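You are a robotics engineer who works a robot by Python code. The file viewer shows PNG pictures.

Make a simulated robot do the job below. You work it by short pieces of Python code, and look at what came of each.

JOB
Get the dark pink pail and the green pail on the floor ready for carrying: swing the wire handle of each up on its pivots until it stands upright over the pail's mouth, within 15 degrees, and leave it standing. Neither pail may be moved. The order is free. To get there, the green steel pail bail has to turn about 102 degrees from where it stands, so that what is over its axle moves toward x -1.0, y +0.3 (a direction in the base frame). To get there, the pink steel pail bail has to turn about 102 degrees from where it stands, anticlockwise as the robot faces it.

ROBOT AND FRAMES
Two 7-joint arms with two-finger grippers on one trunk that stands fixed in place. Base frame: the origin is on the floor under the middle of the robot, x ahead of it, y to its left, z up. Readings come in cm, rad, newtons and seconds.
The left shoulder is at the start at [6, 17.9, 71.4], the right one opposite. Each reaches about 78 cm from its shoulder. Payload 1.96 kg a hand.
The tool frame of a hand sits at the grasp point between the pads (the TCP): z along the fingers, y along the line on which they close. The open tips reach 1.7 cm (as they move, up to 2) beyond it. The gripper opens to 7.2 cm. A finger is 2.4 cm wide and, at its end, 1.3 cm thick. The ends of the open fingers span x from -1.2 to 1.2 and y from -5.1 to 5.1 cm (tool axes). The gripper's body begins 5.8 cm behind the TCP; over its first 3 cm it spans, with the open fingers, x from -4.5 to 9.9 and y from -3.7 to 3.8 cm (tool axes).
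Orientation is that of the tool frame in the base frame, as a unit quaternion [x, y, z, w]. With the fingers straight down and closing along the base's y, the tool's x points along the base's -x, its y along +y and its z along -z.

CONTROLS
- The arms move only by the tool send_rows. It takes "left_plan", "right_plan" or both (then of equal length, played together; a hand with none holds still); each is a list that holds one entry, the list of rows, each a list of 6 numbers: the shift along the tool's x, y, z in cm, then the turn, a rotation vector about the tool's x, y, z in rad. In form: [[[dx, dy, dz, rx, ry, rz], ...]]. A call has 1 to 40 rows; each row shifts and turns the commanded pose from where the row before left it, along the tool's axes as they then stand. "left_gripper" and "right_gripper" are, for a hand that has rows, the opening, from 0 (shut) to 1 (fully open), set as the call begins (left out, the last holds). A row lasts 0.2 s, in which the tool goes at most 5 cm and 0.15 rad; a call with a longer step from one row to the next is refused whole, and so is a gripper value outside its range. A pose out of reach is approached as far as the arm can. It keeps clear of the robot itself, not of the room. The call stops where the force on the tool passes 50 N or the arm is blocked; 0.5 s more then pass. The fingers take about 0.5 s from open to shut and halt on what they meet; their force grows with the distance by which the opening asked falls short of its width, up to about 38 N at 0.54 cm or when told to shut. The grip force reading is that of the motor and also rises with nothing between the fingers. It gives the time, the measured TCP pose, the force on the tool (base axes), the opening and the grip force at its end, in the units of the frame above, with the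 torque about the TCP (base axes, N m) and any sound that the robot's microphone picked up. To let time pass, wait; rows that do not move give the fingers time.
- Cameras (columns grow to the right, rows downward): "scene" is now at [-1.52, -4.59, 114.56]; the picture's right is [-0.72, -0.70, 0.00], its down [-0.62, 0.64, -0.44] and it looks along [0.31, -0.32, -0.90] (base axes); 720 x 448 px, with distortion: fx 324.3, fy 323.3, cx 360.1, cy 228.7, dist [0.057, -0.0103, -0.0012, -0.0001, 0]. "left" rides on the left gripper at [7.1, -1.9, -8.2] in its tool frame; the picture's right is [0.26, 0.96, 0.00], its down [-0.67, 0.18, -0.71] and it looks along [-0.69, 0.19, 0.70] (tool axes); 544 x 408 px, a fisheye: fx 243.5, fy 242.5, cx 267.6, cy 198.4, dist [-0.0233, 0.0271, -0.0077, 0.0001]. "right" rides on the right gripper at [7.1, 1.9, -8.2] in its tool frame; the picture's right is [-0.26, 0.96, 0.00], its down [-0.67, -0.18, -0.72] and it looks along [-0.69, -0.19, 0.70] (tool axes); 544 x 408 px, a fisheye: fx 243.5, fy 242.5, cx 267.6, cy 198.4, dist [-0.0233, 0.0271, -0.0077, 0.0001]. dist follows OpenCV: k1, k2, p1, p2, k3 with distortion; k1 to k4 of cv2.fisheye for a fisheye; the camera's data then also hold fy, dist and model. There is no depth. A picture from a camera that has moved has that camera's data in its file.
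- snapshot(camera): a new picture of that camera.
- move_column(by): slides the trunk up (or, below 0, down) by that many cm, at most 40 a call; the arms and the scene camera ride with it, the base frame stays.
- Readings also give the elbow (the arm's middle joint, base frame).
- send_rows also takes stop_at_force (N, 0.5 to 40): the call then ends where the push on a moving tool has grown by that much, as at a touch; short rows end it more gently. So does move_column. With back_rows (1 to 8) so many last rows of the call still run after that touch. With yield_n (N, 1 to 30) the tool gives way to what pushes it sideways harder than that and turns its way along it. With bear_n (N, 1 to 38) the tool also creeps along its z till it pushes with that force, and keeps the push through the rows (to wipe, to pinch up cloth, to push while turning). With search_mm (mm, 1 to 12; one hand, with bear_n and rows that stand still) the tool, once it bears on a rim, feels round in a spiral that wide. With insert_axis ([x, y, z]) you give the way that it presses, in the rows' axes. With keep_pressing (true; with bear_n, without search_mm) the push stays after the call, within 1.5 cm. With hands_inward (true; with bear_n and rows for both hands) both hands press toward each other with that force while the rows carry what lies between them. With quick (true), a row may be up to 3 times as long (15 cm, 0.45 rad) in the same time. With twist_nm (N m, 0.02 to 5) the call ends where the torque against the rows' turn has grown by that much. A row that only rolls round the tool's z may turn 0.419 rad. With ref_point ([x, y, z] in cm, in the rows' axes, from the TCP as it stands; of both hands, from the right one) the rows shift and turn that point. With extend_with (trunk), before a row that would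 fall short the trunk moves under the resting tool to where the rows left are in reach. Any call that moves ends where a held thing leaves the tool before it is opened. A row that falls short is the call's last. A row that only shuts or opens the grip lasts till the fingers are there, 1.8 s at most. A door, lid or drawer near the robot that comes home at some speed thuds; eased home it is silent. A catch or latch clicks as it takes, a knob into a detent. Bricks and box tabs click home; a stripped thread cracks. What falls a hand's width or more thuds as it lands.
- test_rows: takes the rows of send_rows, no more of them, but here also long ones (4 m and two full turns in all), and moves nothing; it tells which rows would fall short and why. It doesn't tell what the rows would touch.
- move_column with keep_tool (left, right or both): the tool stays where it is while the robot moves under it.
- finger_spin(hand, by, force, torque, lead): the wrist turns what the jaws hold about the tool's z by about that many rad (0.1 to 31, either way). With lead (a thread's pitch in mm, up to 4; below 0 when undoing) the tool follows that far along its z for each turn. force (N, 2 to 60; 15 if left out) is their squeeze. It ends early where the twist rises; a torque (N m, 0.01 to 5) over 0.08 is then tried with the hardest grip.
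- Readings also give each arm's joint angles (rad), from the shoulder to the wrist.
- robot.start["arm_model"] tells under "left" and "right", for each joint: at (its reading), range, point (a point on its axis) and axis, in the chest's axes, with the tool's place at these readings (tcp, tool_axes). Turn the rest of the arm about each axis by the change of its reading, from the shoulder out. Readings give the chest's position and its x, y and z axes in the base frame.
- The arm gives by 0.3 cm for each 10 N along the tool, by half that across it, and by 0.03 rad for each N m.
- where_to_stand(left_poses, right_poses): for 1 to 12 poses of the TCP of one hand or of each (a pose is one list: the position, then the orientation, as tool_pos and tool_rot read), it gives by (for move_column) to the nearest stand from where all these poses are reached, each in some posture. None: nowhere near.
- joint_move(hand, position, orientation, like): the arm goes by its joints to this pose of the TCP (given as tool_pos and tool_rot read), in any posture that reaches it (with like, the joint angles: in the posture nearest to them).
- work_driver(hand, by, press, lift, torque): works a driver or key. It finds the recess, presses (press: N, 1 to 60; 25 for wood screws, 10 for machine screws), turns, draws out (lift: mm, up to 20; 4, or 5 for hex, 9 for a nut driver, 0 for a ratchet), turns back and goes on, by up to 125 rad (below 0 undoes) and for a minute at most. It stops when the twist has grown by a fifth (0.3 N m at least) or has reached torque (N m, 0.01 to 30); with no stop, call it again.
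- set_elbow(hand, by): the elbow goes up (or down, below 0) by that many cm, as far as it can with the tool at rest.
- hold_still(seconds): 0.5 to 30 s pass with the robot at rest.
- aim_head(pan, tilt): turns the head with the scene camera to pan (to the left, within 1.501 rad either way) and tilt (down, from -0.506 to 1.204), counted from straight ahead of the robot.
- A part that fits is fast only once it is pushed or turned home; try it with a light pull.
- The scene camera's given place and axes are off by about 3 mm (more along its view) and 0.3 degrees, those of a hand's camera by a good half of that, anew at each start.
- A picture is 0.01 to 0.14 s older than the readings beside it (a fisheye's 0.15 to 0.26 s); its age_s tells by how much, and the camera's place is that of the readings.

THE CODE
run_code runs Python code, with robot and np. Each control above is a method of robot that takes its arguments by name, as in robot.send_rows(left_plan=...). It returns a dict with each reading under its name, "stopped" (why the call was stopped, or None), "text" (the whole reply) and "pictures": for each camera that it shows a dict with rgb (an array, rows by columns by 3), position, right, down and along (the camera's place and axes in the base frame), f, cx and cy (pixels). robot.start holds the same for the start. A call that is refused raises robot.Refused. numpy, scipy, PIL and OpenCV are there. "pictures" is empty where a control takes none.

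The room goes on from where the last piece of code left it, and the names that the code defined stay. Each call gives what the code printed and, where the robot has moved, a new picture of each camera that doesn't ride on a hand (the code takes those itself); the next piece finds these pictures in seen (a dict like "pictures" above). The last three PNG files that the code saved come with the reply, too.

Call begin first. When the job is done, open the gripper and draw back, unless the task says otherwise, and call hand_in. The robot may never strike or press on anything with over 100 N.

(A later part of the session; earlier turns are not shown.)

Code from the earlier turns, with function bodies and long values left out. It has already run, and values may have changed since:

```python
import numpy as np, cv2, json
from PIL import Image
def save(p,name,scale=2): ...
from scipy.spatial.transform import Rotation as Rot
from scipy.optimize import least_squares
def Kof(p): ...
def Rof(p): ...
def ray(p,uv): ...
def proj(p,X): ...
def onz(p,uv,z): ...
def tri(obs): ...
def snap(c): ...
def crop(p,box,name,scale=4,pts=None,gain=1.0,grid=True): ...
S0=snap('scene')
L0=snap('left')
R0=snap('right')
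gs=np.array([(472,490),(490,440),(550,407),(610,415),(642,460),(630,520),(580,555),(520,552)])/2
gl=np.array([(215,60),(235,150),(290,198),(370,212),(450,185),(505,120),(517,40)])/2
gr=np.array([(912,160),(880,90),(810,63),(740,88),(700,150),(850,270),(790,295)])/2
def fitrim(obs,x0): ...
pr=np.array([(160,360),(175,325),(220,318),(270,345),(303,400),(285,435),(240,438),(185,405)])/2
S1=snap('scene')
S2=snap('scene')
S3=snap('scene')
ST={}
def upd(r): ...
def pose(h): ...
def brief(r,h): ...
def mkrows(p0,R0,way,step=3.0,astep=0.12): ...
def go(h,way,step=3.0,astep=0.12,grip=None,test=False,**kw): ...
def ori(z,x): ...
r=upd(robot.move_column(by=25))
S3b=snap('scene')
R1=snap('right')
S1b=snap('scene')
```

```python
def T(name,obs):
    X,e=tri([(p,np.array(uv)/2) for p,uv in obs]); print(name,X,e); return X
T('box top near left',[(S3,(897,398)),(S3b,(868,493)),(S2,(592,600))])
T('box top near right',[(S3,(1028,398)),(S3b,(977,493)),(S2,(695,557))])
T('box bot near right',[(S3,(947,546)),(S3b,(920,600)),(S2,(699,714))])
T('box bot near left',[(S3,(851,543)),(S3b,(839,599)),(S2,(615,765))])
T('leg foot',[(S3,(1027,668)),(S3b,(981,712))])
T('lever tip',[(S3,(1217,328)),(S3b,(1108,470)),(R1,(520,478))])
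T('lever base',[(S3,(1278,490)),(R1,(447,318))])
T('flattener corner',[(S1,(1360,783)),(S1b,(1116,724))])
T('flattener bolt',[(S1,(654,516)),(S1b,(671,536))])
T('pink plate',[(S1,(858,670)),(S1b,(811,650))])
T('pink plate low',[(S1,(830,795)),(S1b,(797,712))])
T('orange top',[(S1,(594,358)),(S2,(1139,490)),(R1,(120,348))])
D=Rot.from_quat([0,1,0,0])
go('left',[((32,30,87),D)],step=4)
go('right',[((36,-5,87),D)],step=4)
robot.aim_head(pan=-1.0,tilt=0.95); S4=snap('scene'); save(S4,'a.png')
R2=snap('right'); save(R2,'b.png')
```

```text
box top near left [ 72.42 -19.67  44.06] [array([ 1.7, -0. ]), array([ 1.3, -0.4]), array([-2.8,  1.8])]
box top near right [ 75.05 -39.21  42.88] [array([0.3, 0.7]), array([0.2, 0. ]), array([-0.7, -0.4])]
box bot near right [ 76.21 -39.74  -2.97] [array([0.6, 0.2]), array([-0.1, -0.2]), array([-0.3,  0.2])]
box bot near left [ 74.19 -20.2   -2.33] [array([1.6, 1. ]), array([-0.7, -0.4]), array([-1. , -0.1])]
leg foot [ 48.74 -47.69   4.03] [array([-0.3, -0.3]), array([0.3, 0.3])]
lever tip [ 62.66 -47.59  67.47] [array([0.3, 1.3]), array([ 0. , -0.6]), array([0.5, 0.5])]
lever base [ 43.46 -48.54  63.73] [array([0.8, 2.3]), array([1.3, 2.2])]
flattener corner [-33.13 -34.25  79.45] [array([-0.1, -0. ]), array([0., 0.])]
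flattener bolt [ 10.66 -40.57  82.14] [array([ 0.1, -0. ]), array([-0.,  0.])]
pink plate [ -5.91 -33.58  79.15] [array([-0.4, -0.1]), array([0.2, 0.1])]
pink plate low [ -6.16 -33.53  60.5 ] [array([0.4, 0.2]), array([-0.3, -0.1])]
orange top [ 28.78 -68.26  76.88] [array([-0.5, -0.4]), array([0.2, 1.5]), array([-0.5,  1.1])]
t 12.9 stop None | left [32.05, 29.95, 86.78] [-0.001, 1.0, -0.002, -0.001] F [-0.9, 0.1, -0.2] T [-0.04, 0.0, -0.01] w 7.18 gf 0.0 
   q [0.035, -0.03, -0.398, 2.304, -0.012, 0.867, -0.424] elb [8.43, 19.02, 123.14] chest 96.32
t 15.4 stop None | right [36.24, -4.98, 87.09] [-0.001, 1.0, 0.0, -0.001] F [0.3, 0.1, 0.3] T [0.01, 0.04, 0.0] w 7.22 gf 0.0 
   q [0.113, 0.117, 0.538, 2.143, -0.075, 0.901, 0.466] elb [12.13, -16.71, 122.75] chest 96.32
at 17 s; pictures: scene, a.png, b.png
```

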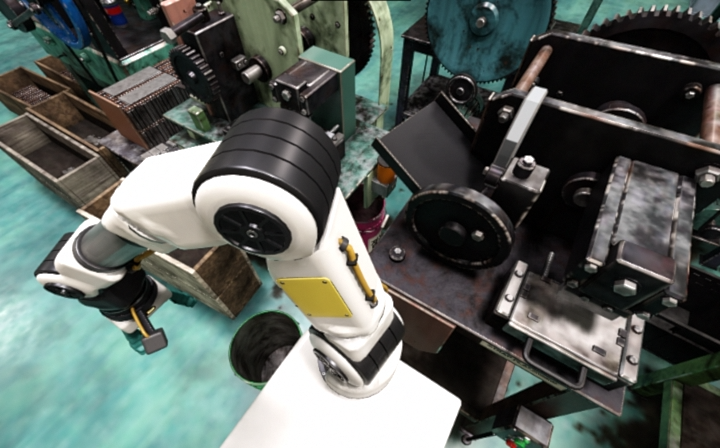

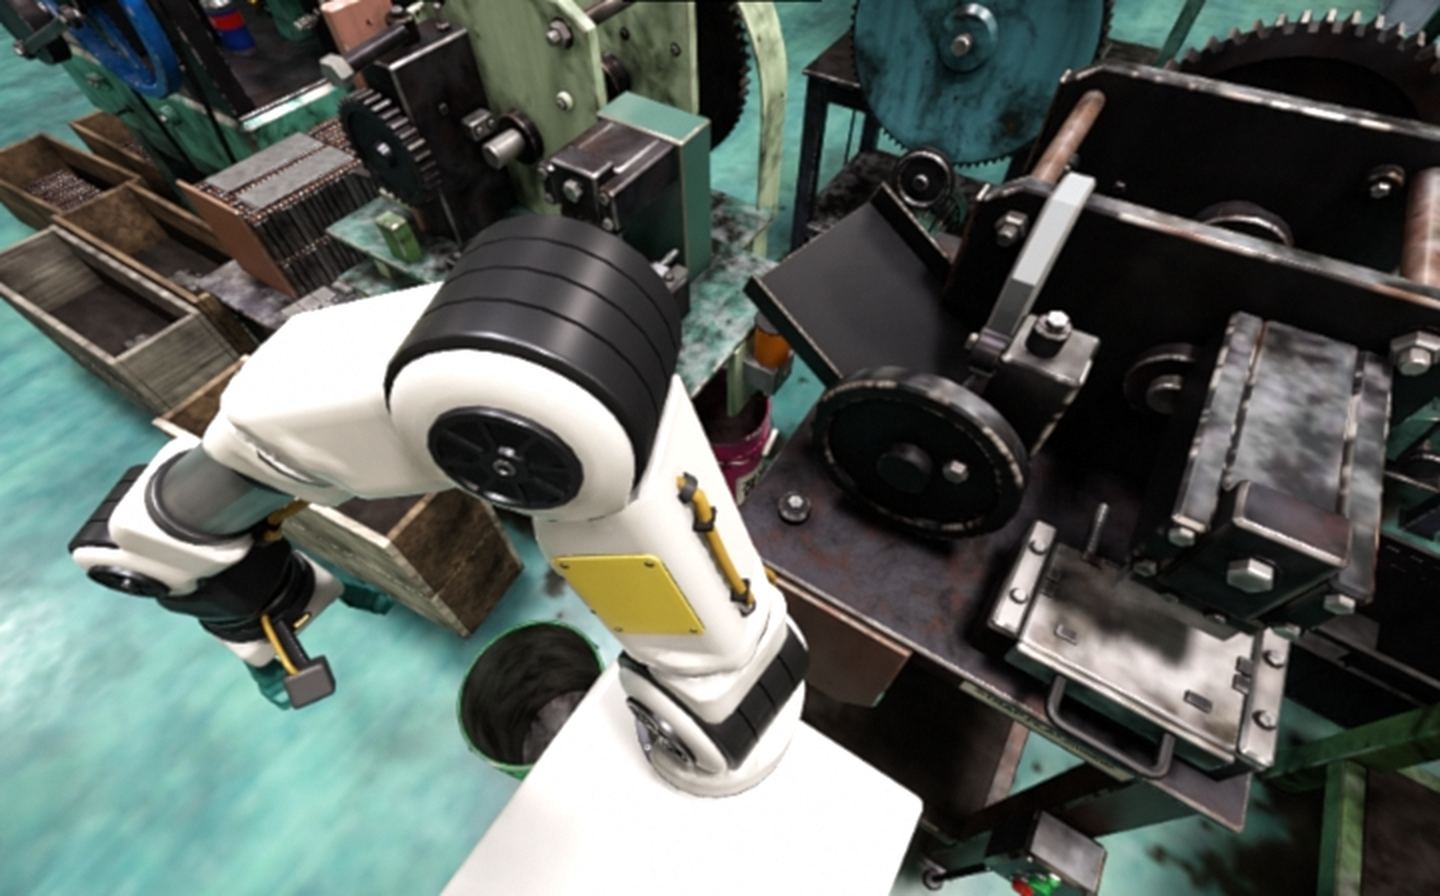

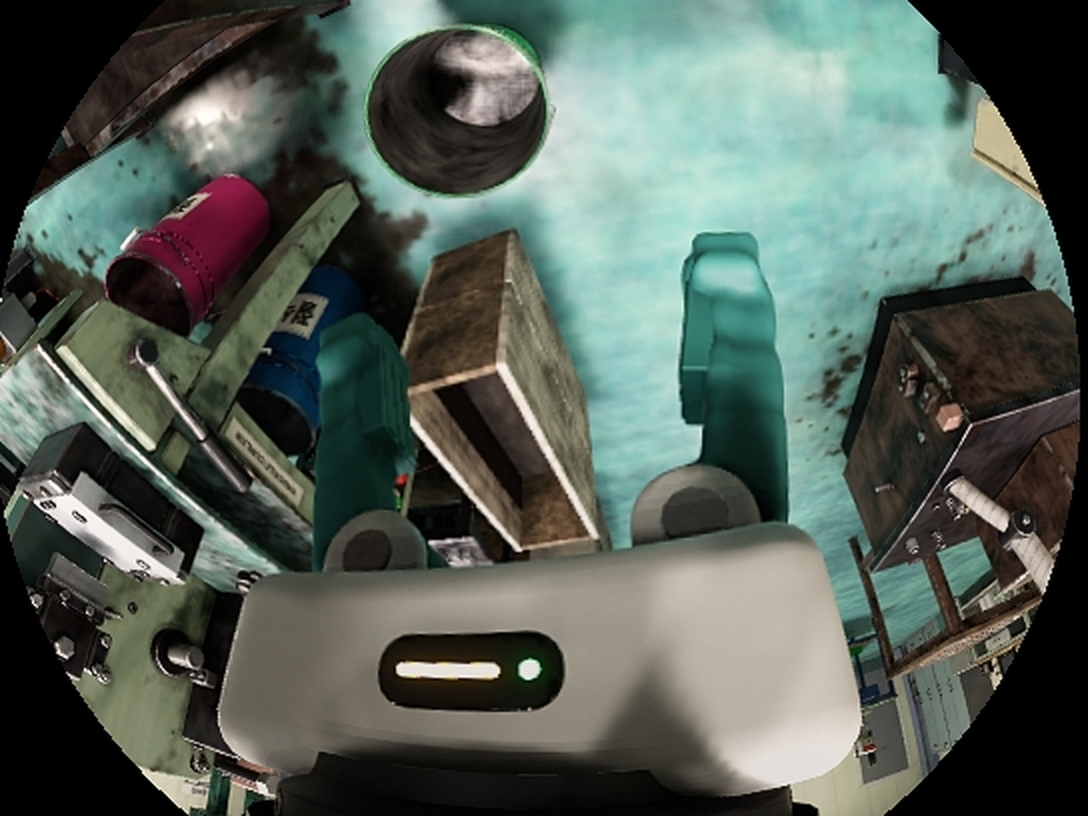

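```python
Dy=ori([0,0,-1],[0,1,0])
go('right',[((36,-12,87),Dy)],step=4,test=True)
go('right',[((36,-12,87),Dy)],step=4)
V1=snap('right'); save(V1,'a.png')
r=upd(robot.move_column(by=-25)); brief(r,'right')
V2=snap('right'); save(V2,'b.png')
```

```text
every row is in reach
t 20.4 stop None | right [35.72, -11.85, 86.83] [0.708, 0.707, 0.001, 0.003] F [-0.5, 0.1, -0.3] T [0.0, -0.01, 0.01] w 7.22 gf 0.0 
   q [0.152, 0.021, 0.354, 2.25, -0.014, 0.864, 1.784] elb [10.03, -17.06, 123.27] chest 96.14
t 24.1 stop None | right [35.75, -11.92, 61.85] [0.708, 0.707, 0.002, 0.004] F [0.1, 0.2, -0.7] T [-0.03, 0.01, 0.02] w 7.22 gf 0.1 
   q [0.229, 0.028, 0.431, 2.257, -0.019, 0.852, 1.787] elb [10.03, -17.05, 98.51] chest 71.69
at 24 s; pictures: scene, a.png, b.png
```

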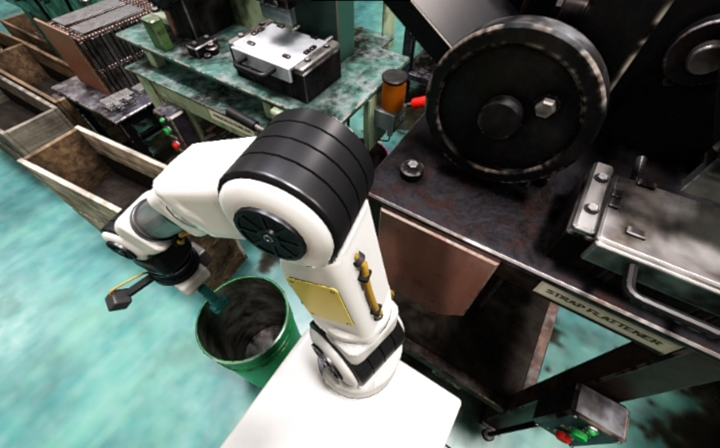

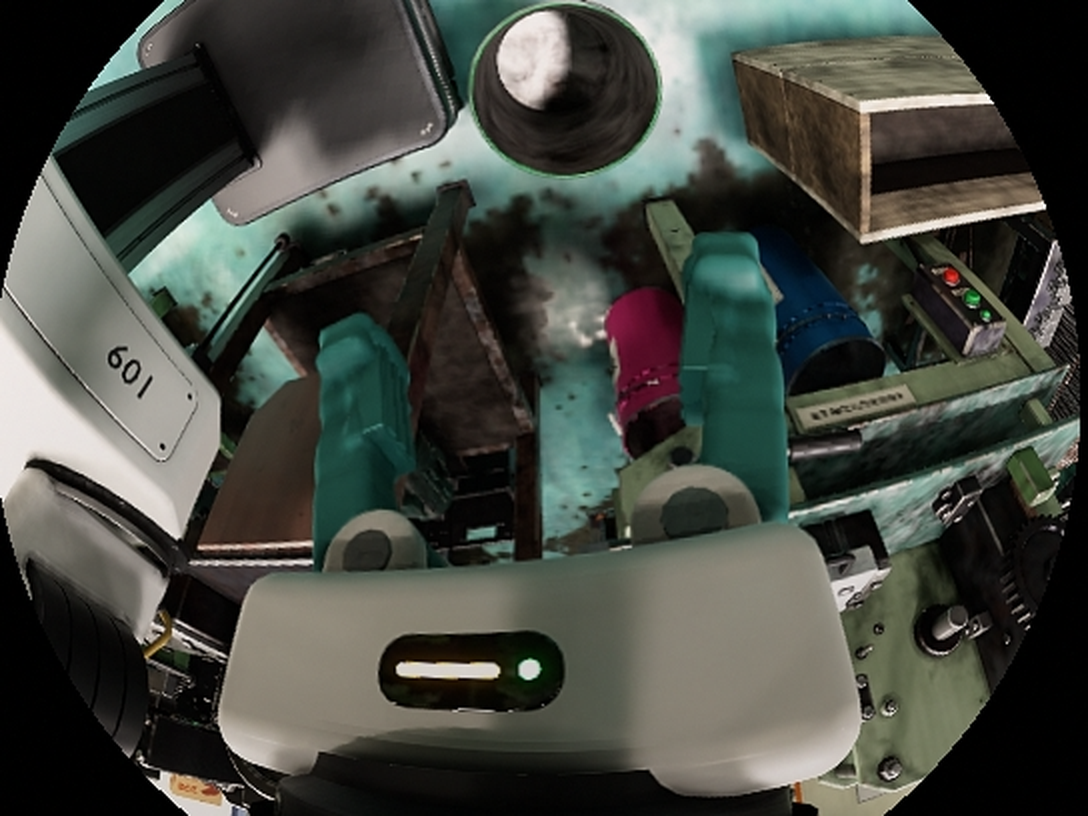

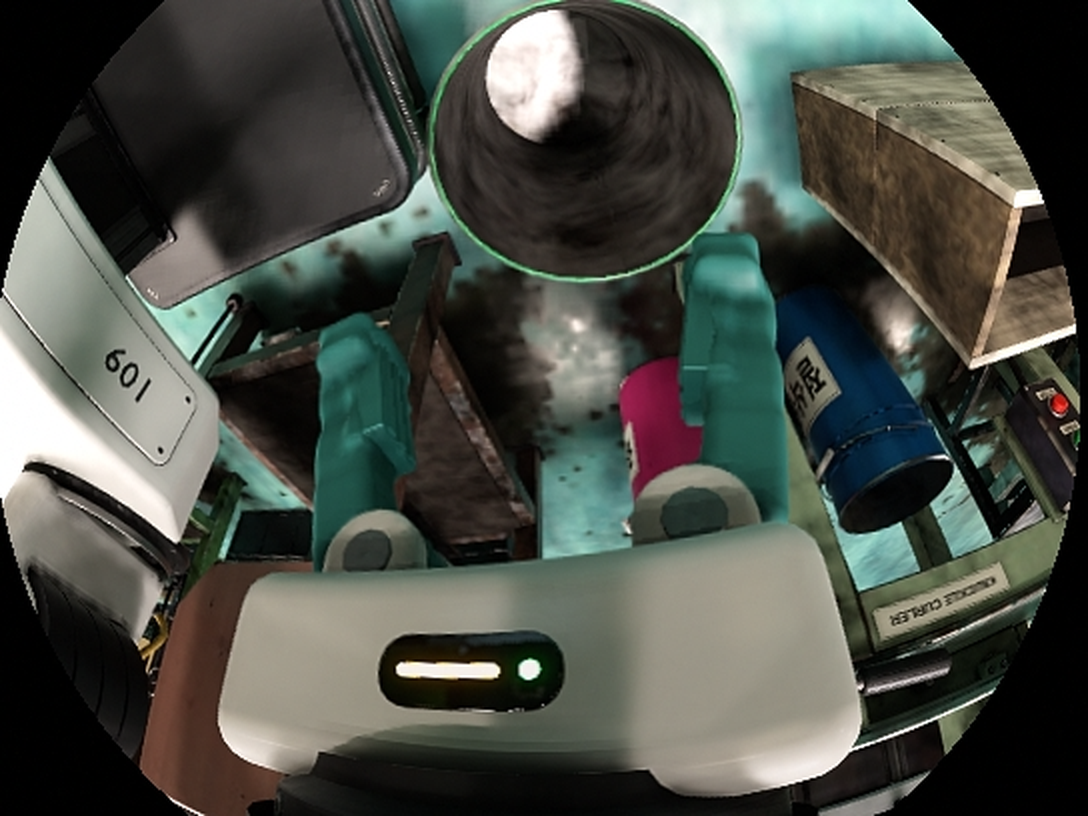

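```python
AM=robot.start['arm_model']
def fk(h,q,chest_z=None):
    m=AM[h]; R=np.eye(3); t=np.zeros(3); pts=[];axs=[];frames=[]
    for i in range(7):
        p=np.array(m['point'][i]);a=np.array(m['axis'][i]);a=a/np.linalg.norm(a)
        pts.append(R@p+t);axs.append(R@a)
        d=q[i]-m['at'][i]
        Kx=np.array([[0,-a[2],a[1]],[a[2],0,-a[0]],[-a[1],a[0],0]])
        Ri=np.eye(3)+np.sin(d)*Kx+(1-np.cos(d))*Kx@Kx
        t=R@(p-Ri@p)+t; R=R@Ri; frames.append((R.copy(),t.copy()))
    tcp=R@np.array(m['tcp'])+t; TA=R@np.array(m['tool_axes']).T
    c=np.array(ST['chest position'],float).copy()
    if chest_z is not None: c[2]=chest_z
    return tcp+c,TA,np.array(pts)+c,np.array(axs)
for h in('left','right'):
    a=fk(h,ST[h+'_joint angles']); print(a[0],ST[h+'_tool_pos'],a[2][3],ST[h+'_elbow']); print(a[2])
Q=ori([0,-1,-1],[0,1,-1])
for P in [(32,-28,55),(30,-30,50),(35,-25,55)]:
    go('right',[(P,Q)],test=True)
```

```text
[32.12 29.99 61.97] [32.22, 29.96, 61.77] [ 8.54 19.41 98.77] [8.65, 19.36, 98.44]
[[ 6.   17.94 61.72]
 [ 5.99 17.95 71.72]
 [ 5.81 17.96 79.81]
 [ 8.54 19.41 98.77]
 [17.48 23.46 94.78]
 [32.11 29.99 80.77]
 [32.12 29.99 73.77]]
[ 35.66 -11.87  62.05] [35.75, -11.92, 61.85] [ 10.08 -17.21  98.65] [10.03, -17.05, 98.51]
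[[  6.   -17.77  61.75]
 [  5.99 -17.76  71.75]
 [  6.2  -17.8   79.84]
 [ 10.08 -17.21  98.65]
 [ 19.72 -15.2   94.74]
 [ 35.5  -11.81  80.85]
 [ 35.56 -11.84  73.85]]
every row is in reach
every row is in reach
every row is in reach
at 24 s; pictures: scene
```

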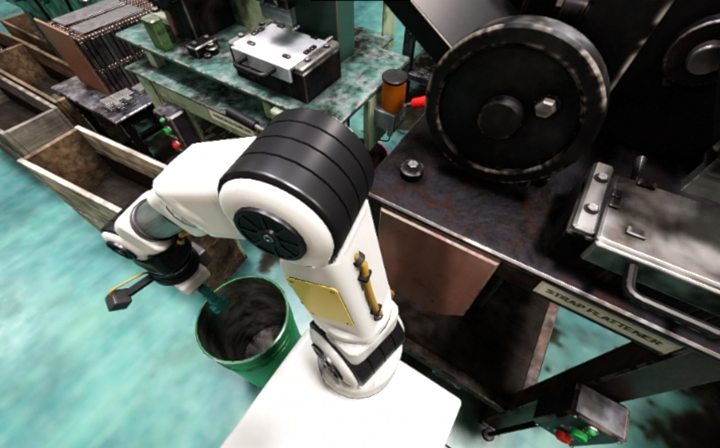

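```python
go('right',[((32,-28,55),Q)],step=3)
V3=snap('right'); crop(V3,(0,0,544,408),'a.png',2.5,gain=1.5)
Q2=ori([0,-1,-0.5],[0,0.5,-1])
go('right',[((32,-30,56),Q2)],test=True)
go('right',[((32,-30,56),Q2)])
V4=snap('right'); crop(V4,(0,0,544,408),'b.png',2.5,gain=1.5)
```

```text
t 26.3 stop None | right [31.94, -27.95, 55.02] [0.653, 0.654, -0.271, 0.269] F [-0.4, 0.1, 0.6] T [-0.04, -0.03, -0.02] w 7.22 gf 0.1 
   q [0.044, 0.305, 0.168, 2.457, -1.152, 0.937, 2.667] elb [17.47, -17.75, 96.13] chest 71.38
every row is in reach
t 27.3 stop None | right [32.05, -30.06, 55.92] [0.603, 0.6, -0.373, 0.372] F [0.2, 0.0, 0.3] T [0.01, 0.02, -0.01] w 7.22 gf 0.0 
   q [-0.675, 0.532, -0.492, 2.419, -1.108, 0.963, 2.784] elb [20.0, -9.04, 93.03] chest 71.38
at 27 s; pictures: scene, a.png, b.png
```

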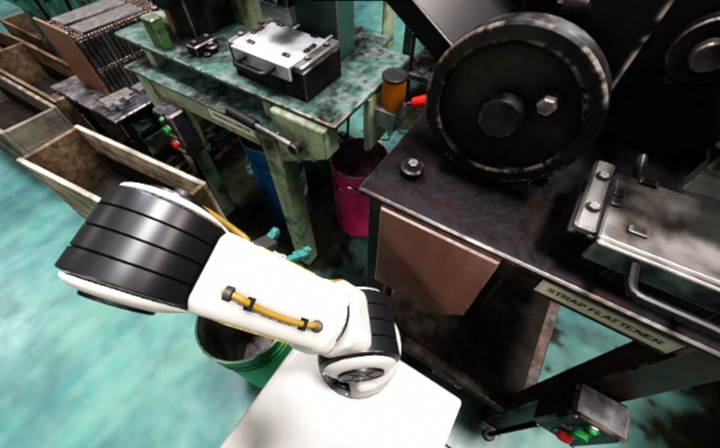

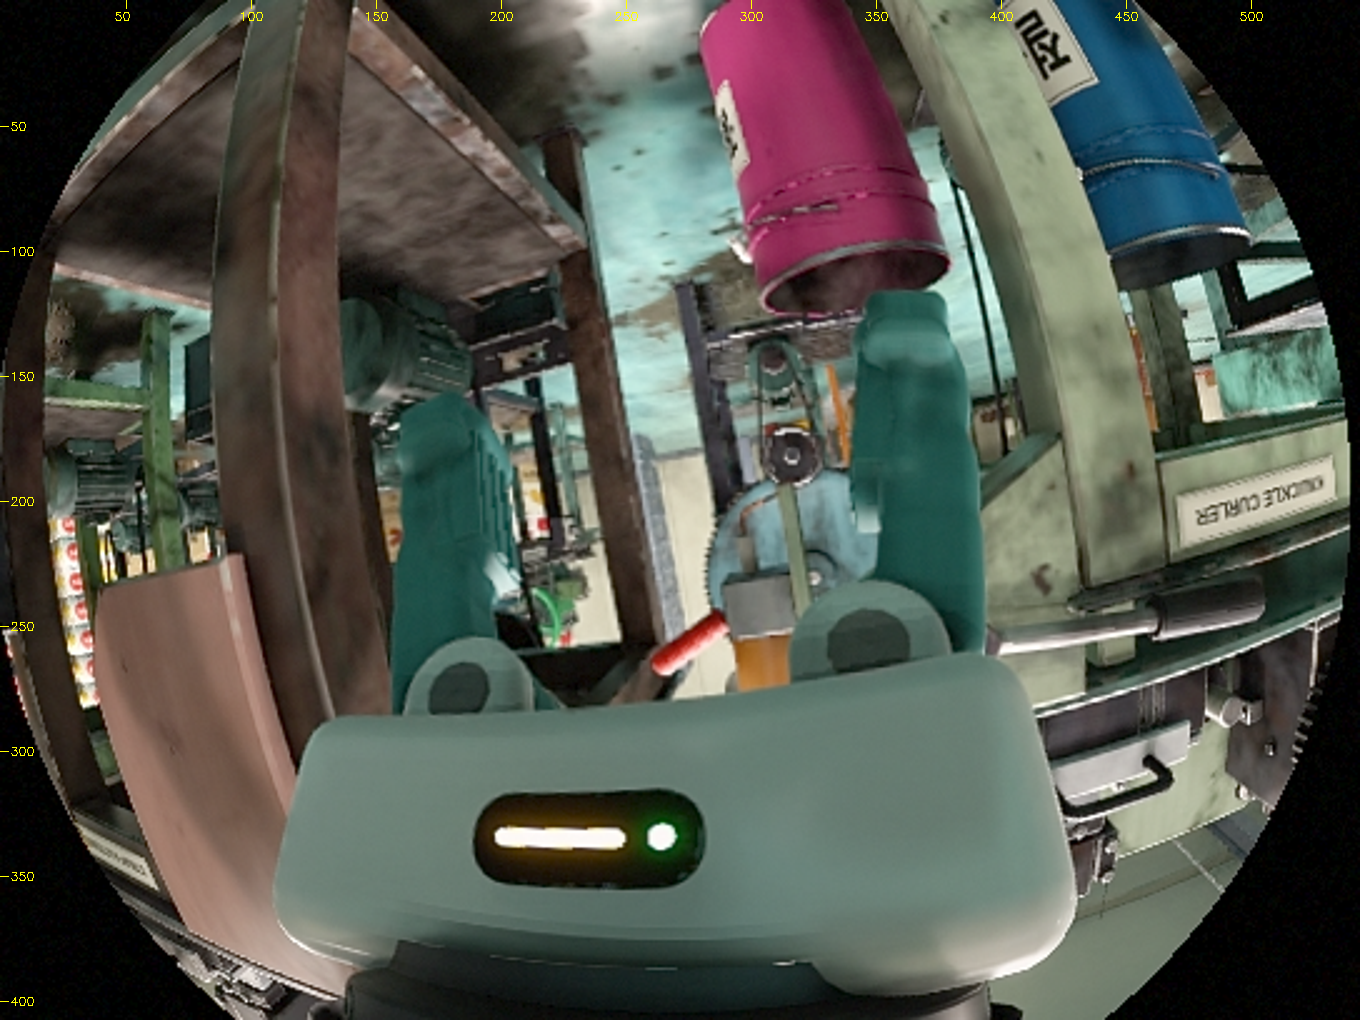

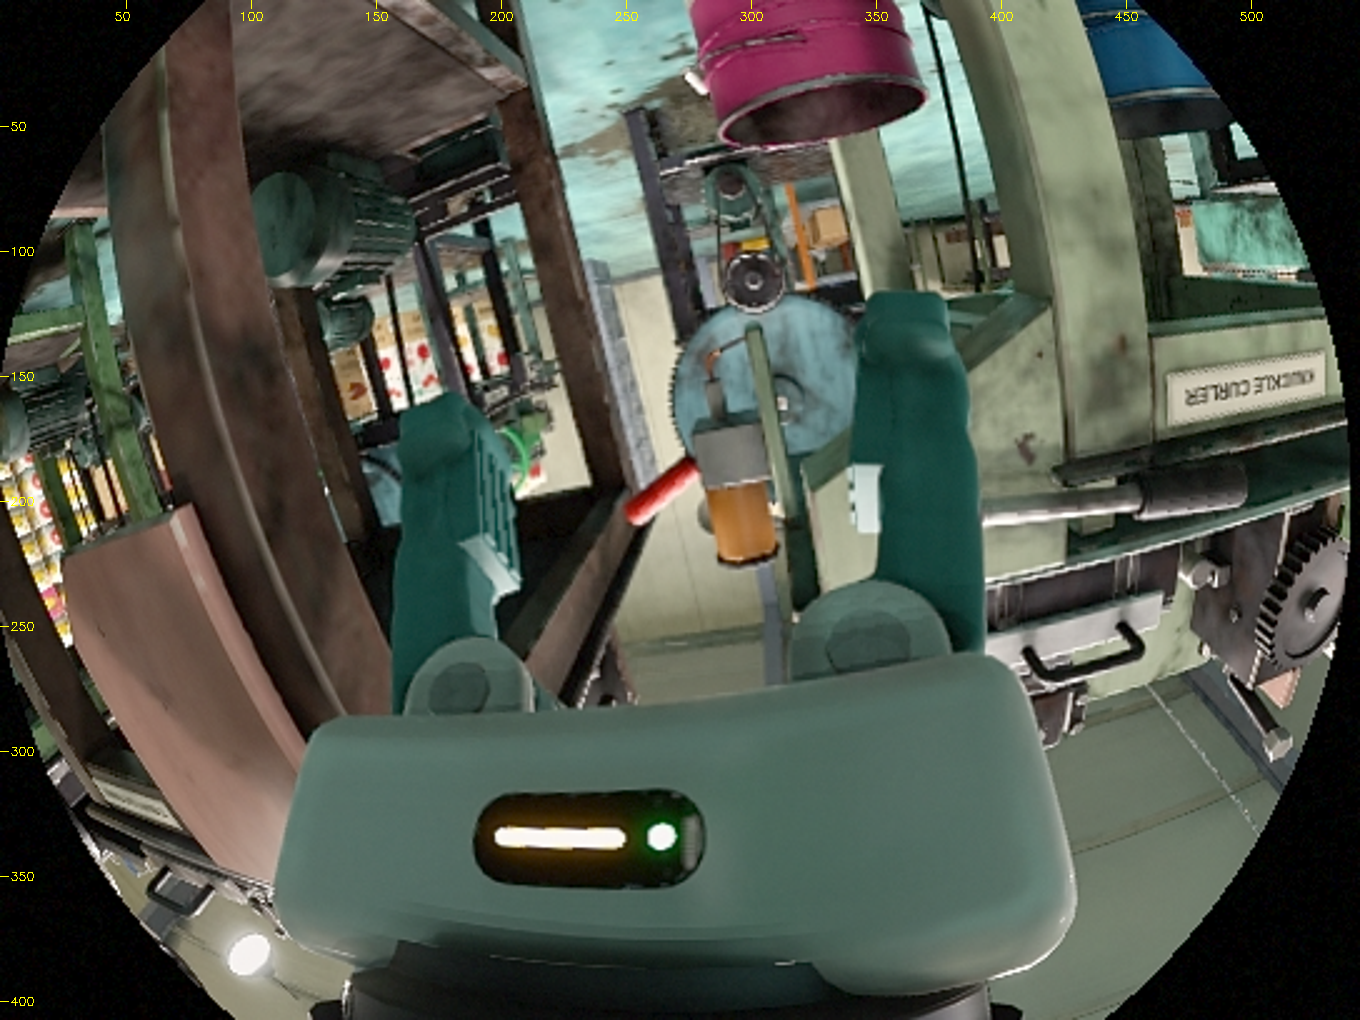

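```python
S5=snap('scene')
r=upd(robot.move_column(by=20)); brief(r,'right')
S6=snap('scene'); V5=snap('right')
crop(S5,(220,40,460,300),'a.png',4.5,gain=1.6); crop(S6,(220,100,460,360),'b.png',4.5,gain=1.6); crop(V5,(0,0,544,408),'c.png',2.5,gain=1.5)
```

```text
t 30.3 stop None | right [32.12, -29.97, 75.93] [0.603, 0.6, -0.373, 0.372] F [1.0, 0.5, 0.3] T [0.0, 0.04, -0.02] w 7.22 gf 0.1 
   q [-0.688, 0.532, -0.504, 2.419, -1.105, 0.96, 2.777] elb [19.81, -8.67, 112.85] chest 91.33
at 30 s; pictures: scene, a.png, b.png, c.png
```

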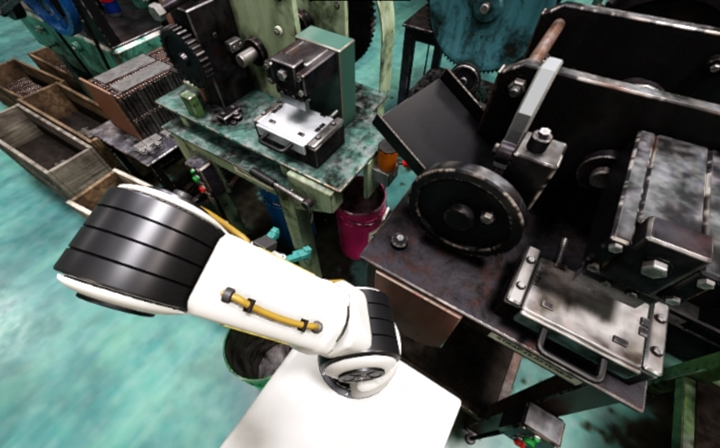

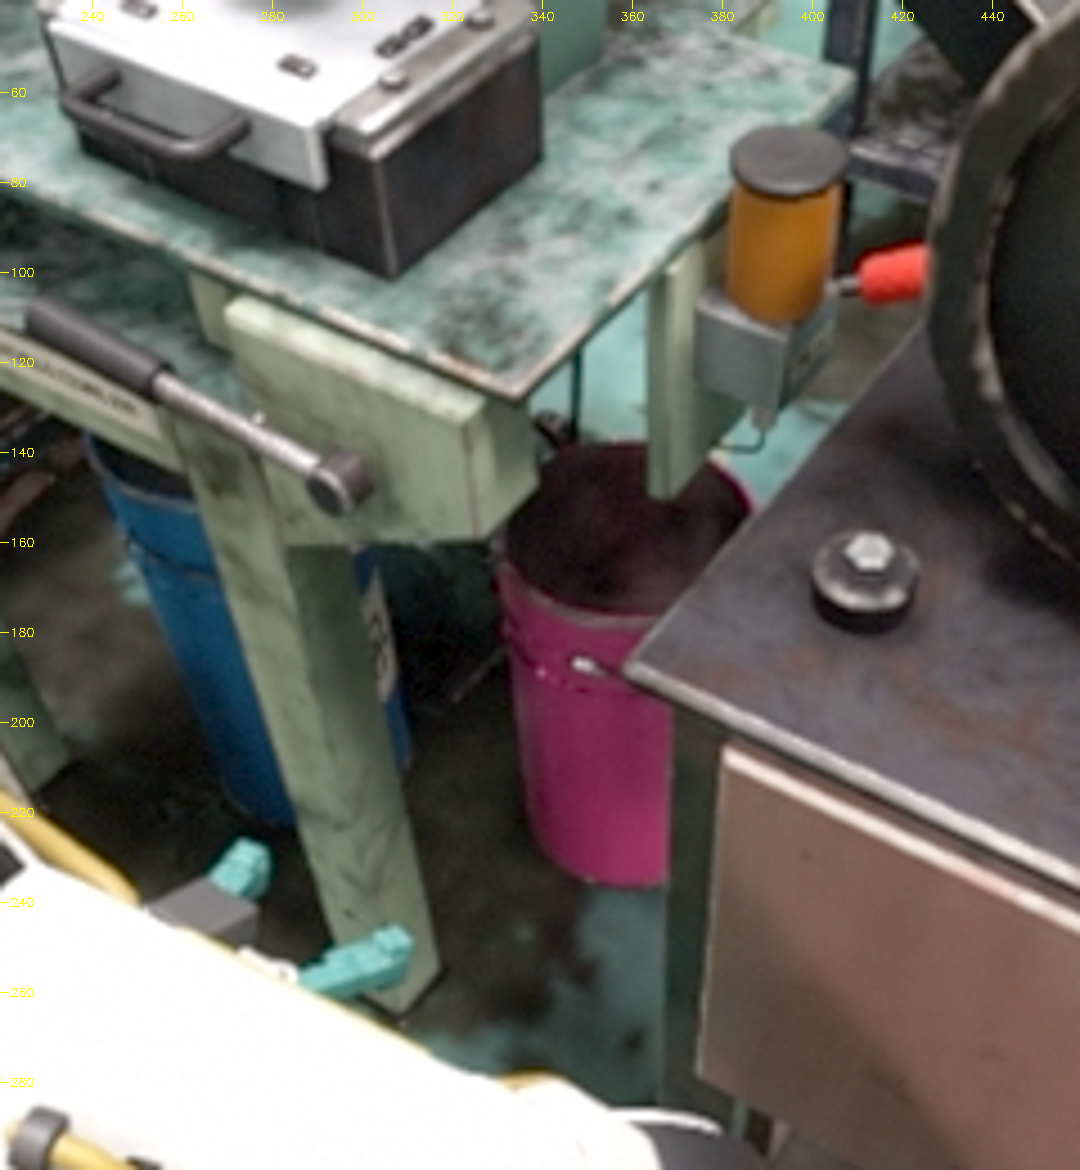

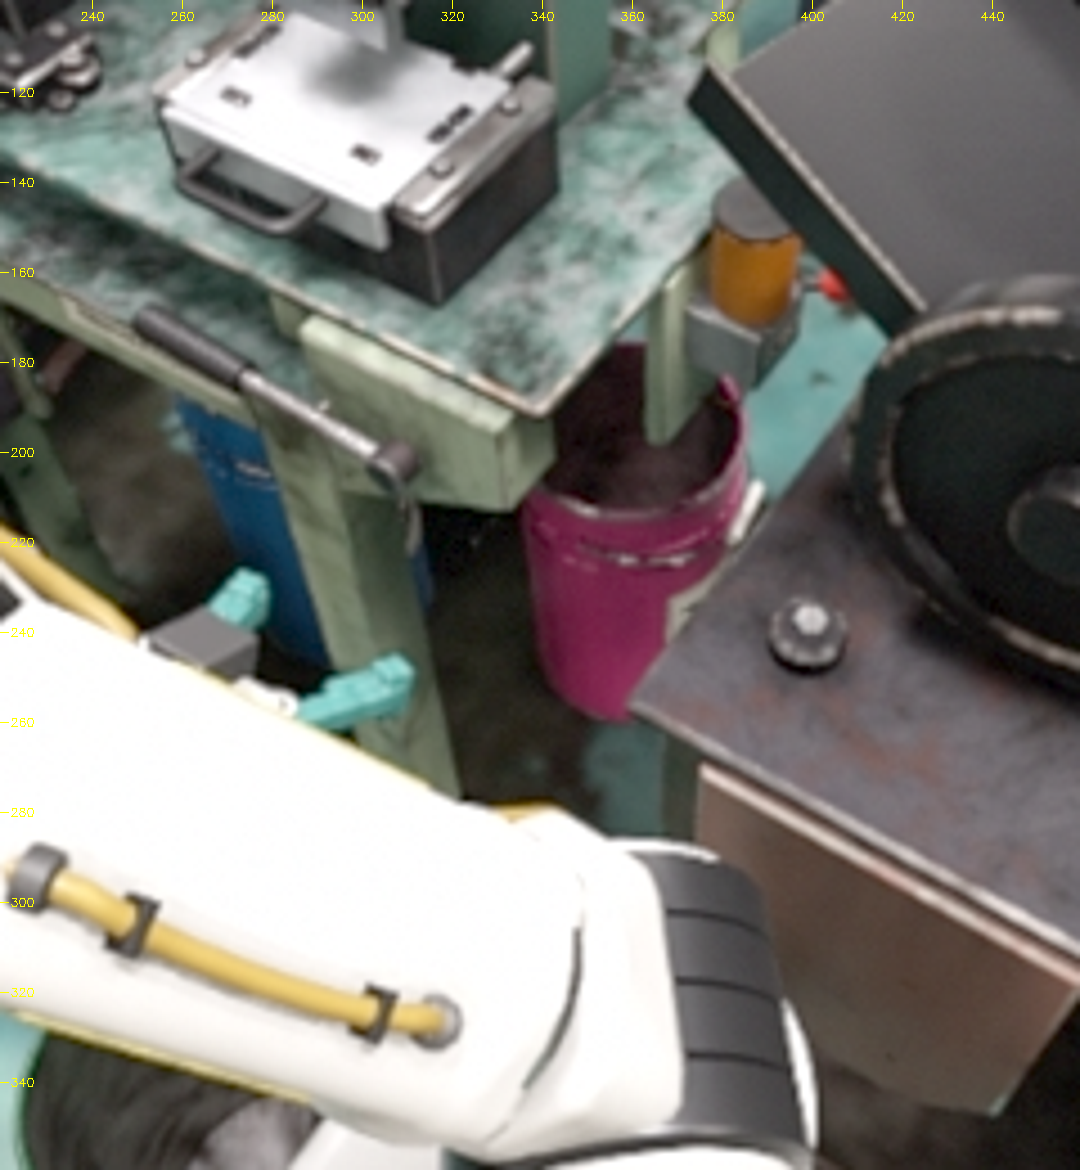

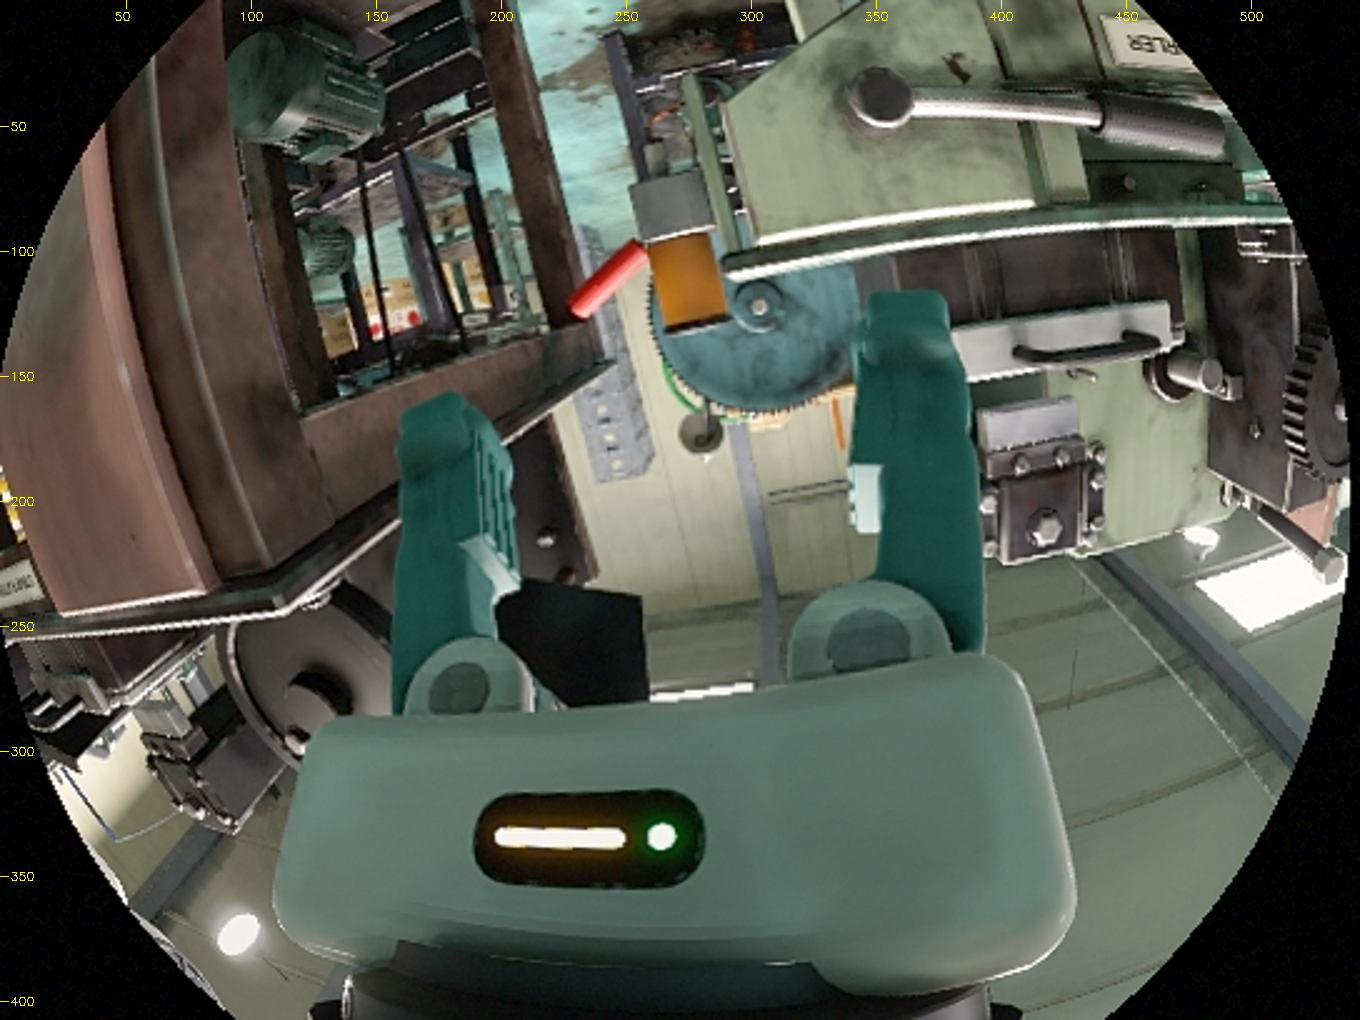

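```python
def A5(x,y): return (S5,(220+x/4.5-.5,40+y/4.5-.5))
def A6(x,y): return (S6,(220+x/4.5-.5,100+y/4.5-.5))
def H(p,x,y,s=2.5): return (p,(x/s-.5,y/s-.5))
def TT(name,*obs):
    X,e=tri(obs); print(name,X,np.round([np.linalg.norm(v) for v in e],1)); return X
TT('flat table corner',A5(627,668),A6(630,703),H(V5,282,610))
TT('flat far corner',H(V5,615,365),H(V4,655,505))
TT('green table corner',A5(516,392),A6(540,412),H(V5,727,272),H(R1,340,287,2))
TT('oiler plate low front',A5(660,497),A6(657,443),H(V5,692,78),H(V4,755,325),H(V3,786,487),H(R1,278,243,2))
TT('oiler box low front outer',A5(778,405),A6(755,390),H(V5,633,184),H(V4,694,433),H(V3,724,585))
TT('red tip',H(V5,578,312),H(V4,634,517),H(V3,660,668),H(R1,53,240,2))
TT('bracket low corner',A5(476,540),A6(506,511),H(V5,722,102),H(V4,803,475))
TT('bracket at leg',A5(287,546),H(V4,1052,305),H(V3,1060,437))
TT('lever base',A5(333,488),A6(388,465),H(V5,882,95),H(R2,143,353,2))
TT('plate corner low',A5(698,1070),H(V4,190,505),H(V3,240,555))
TT('plate corner top',A5(725,745),A6(703,765),H(V5,218,585))
TT('flat leg foot outer',H(V1,468,180,2),H(V2,448,232,2))
print('foot z0',onz(V1,[(234,90),(219,93),(237.5,102)],0), onz(V2,[(224,116),(206,121),(230,132)],0))
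print('green foot',onz(S5,[A5(400,1020)[1],A5(442,970)[1]],0),onz(R0,[(248,104),(229,108),(255,118)],0))
TT('pink pivot',A5(577,661),A6(582,548),H(V3,838,208),H(V4,806,39),(R0,(147,166)))
TT('pink grip near end',A6(730,542),(R0,(102,136.5)),H(V3,735,240),H(V4,691,73))
TT('pink grip far end',A6(760,487),(R0,(88,149)),H(R1,259,212,2))
pv3=np.array([(762,297),(790,268),(860,247),(925,246),(948,262),(925,289),(820,315),(780,313)])/2.5-.5
pv4=np.array([(721,132),(750,102),(820,80),(890,76),(927,93),(900,117),(820,141),(750,145)])/2.5-.5
ps5=np.array([A5(*a)[1] for a in [(503,540),(530,592),(600,618),(650,618),(750,510),(715,458),(620,445),(560,460)]])
print(fitrim([(R0,pr),(V3,pv3),(V4,pv4),(S5,ps5)],[43,-78,35,11]))
```

```text
flat table corner [ 16.09 -34.02  79.47] [0.8 0.5 2.1]
flat far corner [ 15.91 -96.02  79.08] [0.5 0.5]
green table corner [ 33.37 -51.33  72.18] [1.4 0.6 0.8 3.5]
oiler plate low front [ 33.93 -65.25  56.07] [0.5 0.4 2.  1.5 1.8 3.9]
oiler box low front outer [ 27.63 -67.18  63.49] [1.5 0.6 2.7 1.9 0.4]
red tip [ 18.89 -73.99  72.02] [1.4 1.7 1.1 1.6]
bracket low corner [ 35.34 -49.71  63.49] [1.1 0.3 0.2 2.7]
bracket at leg [ 49.98 -49.29  56.34] [1.  1.8 1.9]
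lever base [ 42.32 -47.3   65.53] [1.  1.1 3.  2.8]
plate corner low [ 12.36 -34.08  54.68] [0.9 1.5 0.2]
plate corner top [ 12.27 -34.05  77.97] [0.4 0.7 0.7]
flat leg foot outer [ 15.52 -34.73  -2.47] [0.5 0.6]
foot z0 [[ 16.37 -34.38   0.  ]
 [ 10.03 -33.68   0.  ]
 [ 15.97 -40.02   0.  ]] [[ 16.21 -33.8    0.  ]
 [  9.92 -33.61   0.  ]
 [ 15.98 -40.03   0.  ]]
green foot [[ 50.07 -48.71   0.  ]
 [ 50.07 -54.92   0.  ]] [[ 49.58 -48.88   0.  ]
 [ 49.13 -55.2    0.  ]
 [ 55.13 -48.22   0.  ]]
pink pivot [ 43.84 -69.06  32.47] [1.  0.9 2.5 3.5 1.6]
pink grip near end [ 33.89 -78.32  29.94] [0.6 3.4 2.5 3.3]
pink grip far end [ 34.16 -84.52  30.49] [0.6 0.6 0.4]
(array([ 45.34, -78.61,  37.43,  10.45]), np.float64(1.0293085876612735))
at 30 s; pictures: none, as the robot has not moved
```

```python
BOX={'fleg':([9.5,-40.3,0],[16.0,-34.0,79]),
 'ftable':([-34,-96,70],[16.3,-33.8,81]),
 'fplate':([-7,-35,54],[12.6,-33,79]),
 'fshelf':([-34,-96,0],[15.8,-34.5,24]),
 'fwheel':([-10,-75,80],[14,-44,110]),
 'gleg':([49.3,-55.3,0],[56,-48.3,70]),
 'gbr1':([35,-56,61],[43,-49,72]),'gbr2':([42,-56,56],[56,-49,72]),
 'glever':([40,-50,63],[64,-45,70]),
 'gtable':([33.2,-100,70],[110,-51,74]),
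 'oilplate':([33,-78,55.5],[35.5,-64.5,72]),
 'oiler':([26.5,-76,58],[34,-66,78]),
 'red':([18,-77,66],[28,-70,74]),
 'wood':([70,-40,0],[135,-18,46]),
 'base':([-30,-25,0],[24,25,17])}
CYL={'green':(38.7,-15.4,11.6,37),'pink':(45.3,-79,11.6,37)}
def dist_env(P,skip=()):
    P=np.atleast_2d(P);o={}
    for k,(a,b) in BOX.items():
        if k in skip: continue
        d=np.maximum(np.array(a)-P,P-np.array(b)); o[k]=np.linalg.norm(np.maximum(d,0),axis=1)+np.minimum(d.max(1),0)
    for k,(x,y,r_,z) in CYL.items():
        if k in skip: continue
        d=np.c_[np.hypot(P[:,0]-x,P[:,1]-y)-r_,P[:,2]-z]; o[k]=np.linalg.norm(np.maximum(d,0),axis=1)+np.minimum(d.max(1),0)
    return o
def spheres(h,q,cz=None):
    t,R,P,A=fk(h,q,cz); S=[]
    def seg(n,a,b,r_,k=6):
        for s in np.linspace(0,1,k): S.append((n,a+(b-a)*s,r_))
    seg('upper',P[1],P[2],5.8,3);seg('upper',P[2],P[3],5.3,8);seg('elbow',P[3]-A[3]*1.5,P[3]+A[3]*1.5,5.7,3)
    seg('fore',P[3],P[4],5.3,4);seg('fore',P[4],P[5],4.5,7);seg('wrist',P[5],P[5],5.3,1);seg('wrist',P[5],t-R[:,2]*10,4.6,4)
    for v,r_ in [((0,2.5,-7.5),2.8),((0,-2.5,-7.5),2.8),((-2.5,0,-8.5),2.6),((7.6,1.9 if h=='right' else -1.9,-9),2.8),((4.5,1,-11),2.5)]: S.append(('hand',t+R@np.array(v),r_))
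    return S
def clear(h,q,cz=None,skip=(),n=3):
    S=spheres(h,q,cz); P=np.array([s[1] for s in S]); rr=np.array([s[2] for s in S])
    o=dist_env(P,skip); res=[]
    for k,d in o.items():
        i=np.argmin(d-rr); res.append((round(float((d-rr)[i]),1),k,S[i][0]))
    return sorted(res)[:n]
def swivel(h,q,cz=None):
    t,R,P,A=fk(h,q,cz); s,e,w=P[1],P[3],P[5]; u=(w-s)/np.linalg.norm(w-s)
    up=np.array([0,0,1.])-u*u[2]; up/=np.linalg.norm(up); lf=np.cross(up,u); v=e-s
    return np.degrees(np.arctan2(v@lf,v@up))   # + = elbow to the left of the shoulder-wrist line
def ik(h,P,Q,q0,cz=None,sw=None):
    lim=np.array(AM[h]['range']); M=Q.as_matrix()
    def f(q):
        t,R,_,_=fk(h,q,cz)
        e=np.r_[t-np.array(P),20*Rot.from_matrix(R@M.T).as_rotvec(),0.01*(q-q0)]
        if sw is not None: e=np.r_[e,0.05*(swivel(h,q,cz)-sw)]
        return e
    q0=np.clip(np.array(q0,float),lim[:,0]+1e-3,lim[:,1]-1e-3)
    s=least_squares(f,q0,bounds=(lim[:,0],lim[:,1]),max_nfev=60)
    return s.x,np.linalg.norm(s.fun[:6])
print(clear('right',ST['right_joint angles']),swivel('right',ST['right_joint angles']))
def pinkpose(th,yaw=0,pitch=0,rad=8.7,ax=8.7,c=(45.3,-79,32.5)):
    # th: angle above horizontal, bail side -x
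    u=np.array([-np.cos(np.radians(th)),0,np.sin(np.radians(th))])
    P=np.array(c)+u*rad+np.array([0,ax,0])
    z=np.array([np.sin(np.radians(yaw)),-np.cos(np.radians(yaw)),-np.tan(np.radians(pitch))])
    return P,ori(z,u)
for cz in (47,52,58):
  for sw in (20,45,70):
    q=np.array([0.2,0.9,0,1.2,0,-0.5,1.0])
    for th,yaw in [(-12,0),(40,8),(90,18)]:
        P,Q_=pinkpose(th,yaw); q,e=ik('right',P,Q_,q,cz,sw)
        print(cz,sw,th,q,round(e,2),round(swivel('right',q,cz)),clear('right',q,cz))
```

```text
[(13.3, 'ftable', 'upper'), (13.9, 'fplate', 'upper'), (14.6, 'fleg', 'hand')] 14.7283522255343
47 20 -12 [ 0.53  1.2  -0.41  1.44 -2.08  0.96  1.54] 0.05 23 [(3.0, 'fleg', 'upper'), (3.7, 'pink', 'hand'), (4.4, 'fplate', 'upper')]
47 20 40 [ 0.53  0.97 -0.42  1.57 -2.3   0.88  0.67] 0.0 20 [(2.9, 'fleg', 'upper'), (3.8, 'pink', 'hand'), (4.0, 'fplate', 'upper')]
47 20 90 [ 0.51  0.97 -0.42  1.43 -2.42  0.75 -0.19] 0.0 20 [(3.1, 'pink', 'hand'), (3.2, 'fleg', 'upper'), (3.8, 'gleg', 'wrist')]
47 45 -12 [ 0.3   1.34 -0.75  1.44 -1.85  0.75  1.66] 0.0 45 [(3.7, 'pink', 'hand'), (6.4, 'fleg', 'upper'), (6.8, 'green', 'fore')]
47 45 40 [ 0.23  1.17 -0.85  1.57 -2.15  0.65  0.92] 0.0 45 [(3.8, 'pink', 'hand'), (7.3, 'fleg', 'upper'), (7.8, 'fplate', 'upper')]
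47 45 90 [ 0.23  1.15 -0.87  1.43 -2.32  0.56  0.13] 0.0 45 [(3.1, 'pink', 'hand'), (3.8, 'gleg', 'wrist'), (6.0, 'oilplate', 'hand')]
47 70 -12 [ 0.11  1.59 -1.08  1.44 -1.56  0.48  1.72] 0.0 70 [(0.7, 'green', 'fore'), (3.7, 'pink', 'hand'), (7.2, 'gleg', 'wrist')]
47 70 40 [ 0.05  1.45 -1.19  1.57 -2.08  0.4   1.22] 0.0 70 [(3.8, 'pink', 'hand'), (4.9, 'green', 'fore'), (8.0, 'gleg', 'wrist')]
47 70 90 [ 0.07  1.42 -1.23  1.43 -2.35  0.36  0.55] 0.0 70 [(3.1, 'pink', 'hand'), (3.8, 'gleg', 'wrist'), (5.9, 'green', 'elbow')]
52 20 -12 [ 0.6   1.34 -0.32  1.32  1.04 -1.03 -1.6 ] 0.0 20 [(2.0, 'fleg', 'upper'), (3.3, 'fplate', 'upper'), (3.7, 'pink', 'hand')]
52 20 40 [ 0.57  1.1  -0.37  1.5   0.84 -0.94 -2.43] 0.0 20 [(2.4, 'fleg', 'upper'), (3.6, 'fplate', 'upper'), (3.8, 'pink', 'hand')]
52 20 90 [ 0.31  1.22 -0.75  1.4   0.78 -0.67 -3.  ] 0.51 41 [(3.1, 'pink', 'hand'), (4.3, 'gleg', 'wrist'), (5.7, 'oilplate', 'hand')]
52 45 -12 [ 0.35  1.48 -0.7   1.32 -1.81  0.8   1.66] 0.0 45 [(3.7, 'pink', 'hand'), (5.7, 'fleg', 'upper'), (6.4, 'fplate', 'upper')]
52 45 40 [ 0.28  1.28 -0.78  1.5  -2.11  0.72  0.93] 0.0 45 [(3.8, 'pink', 'hand'), (6.6, 'fleg', 'upper'), (7.1, 'fplate', 'upper')]
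52 45 90 [ 0.27  1.26 -0.81  1.38 -2.28  0.63  0.12] 0.0 45 [(3.1, 'pink', 'hand'), (3.8, 'gleg', 'wrist'), (6.0, 'oilplate', 'hand')]
52 70 -12 [ 0.17  1.69 -1.03  1.32 -1.47  0.56  1.68] 0.0 70 [(2.5, 'green', 'fore'), (3.7, 'pink', 'hand'), (7.2, 'gleg', 'wrist')]
52 70 40 [ 0.09  1.54 -1.12  1.5  -1.96  0.47  1.15] 0.0 70 [(3.8, 'pink', 'hand'), (6.5, 'green', 'fore'), (8.0, 'gleg', 'wrist')]
52 70 90 [ 0.11  1.51 -1.16  1.38 -2.2   0.43  0.44] 0.0 70 [(3.1, 'pink', 'hand'), (3.8, 'gleg', 'wrist'), (6.0, 'oilplate', 'hand')]
58 20 -12 [ 0.64  1.54 -0.3   1.11  1.07 -1.06 -1.62] 0.0 20 [(1.4, 'fleg', 'upper'), (2.8, 'fplate', 'upper'), (3.7, 'pink', 'hand')]
58 20 40 [ 0.6   1.28 -0.33  1.38  0.85 -1.   -2.41] 0.0 20 [(1.9, 'fleg', 'upper'), (3.3, 'fplate', 'upper'), (3.8, 'pink', 'hand')]
58 20 90 [ 0.36  1.37 -0.7   1.3   0.84 -0.74 -3.  ] 0.62 42 [(3.1, 'pink', 'hand'), (4.4, 'gleg', 'wrist'), (5.5, 'fleg', 'upper')]
58 45 -12 [ 0.42  1.66 -0.65  1.11  1.4  -0.86 -1.53] 0.0 45 [(3.7, 'pink', 'hand'), (4.6, 'fleg', 'upper'), (5.4, 'fplate', 'upper')]
58 45 40 [ 0.34  1.43 -0.71  1.38  1.09 -0.79 -2.22] 0.0 45 [(3.8, 'pink', 'hand'), (5.8, 'fleg', 'upper'), (6.4, 'fplate', 'upper')]
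58 45 90 [ 0.31  1.43 -0.79  1.28  0.94 -0.68 -3.  ] 0.11 48 [(3.1, 'pink', 'hand'), (3.9, 'gleg', 'wrist'), (5.8, 'gbr2', 'fore')]
58 70 -12 [ 0.25  1.83 -0.99  1.11  1.78 -0.65 -1.54] 0.0 70 [(3.7, 'pink', 'hand'), (4.8, 'green', 'fore'), (6.8, 'fleg', 'upper')]
58 70 40 [ 0.15  1.66 -1.04  1.38  1.33 -0.55 -2.08] 0.0 70 [(3.8, 'pink', 'hand'), (8.0, 'gleg', 'wrist'), (8.3, 'fplate', 'upper')]
58 70 90 [ 0.16  1.62 -1.09  1.27  1.11 -0.5  -2.82] 0.0 70 [(3.1, 'pink', 'hand'), (3.8, 'gleg', 'wrist'), (6.0, 'oilplate', 'hand')]
at 30 s; pictures: none, as the robot has not moved
```

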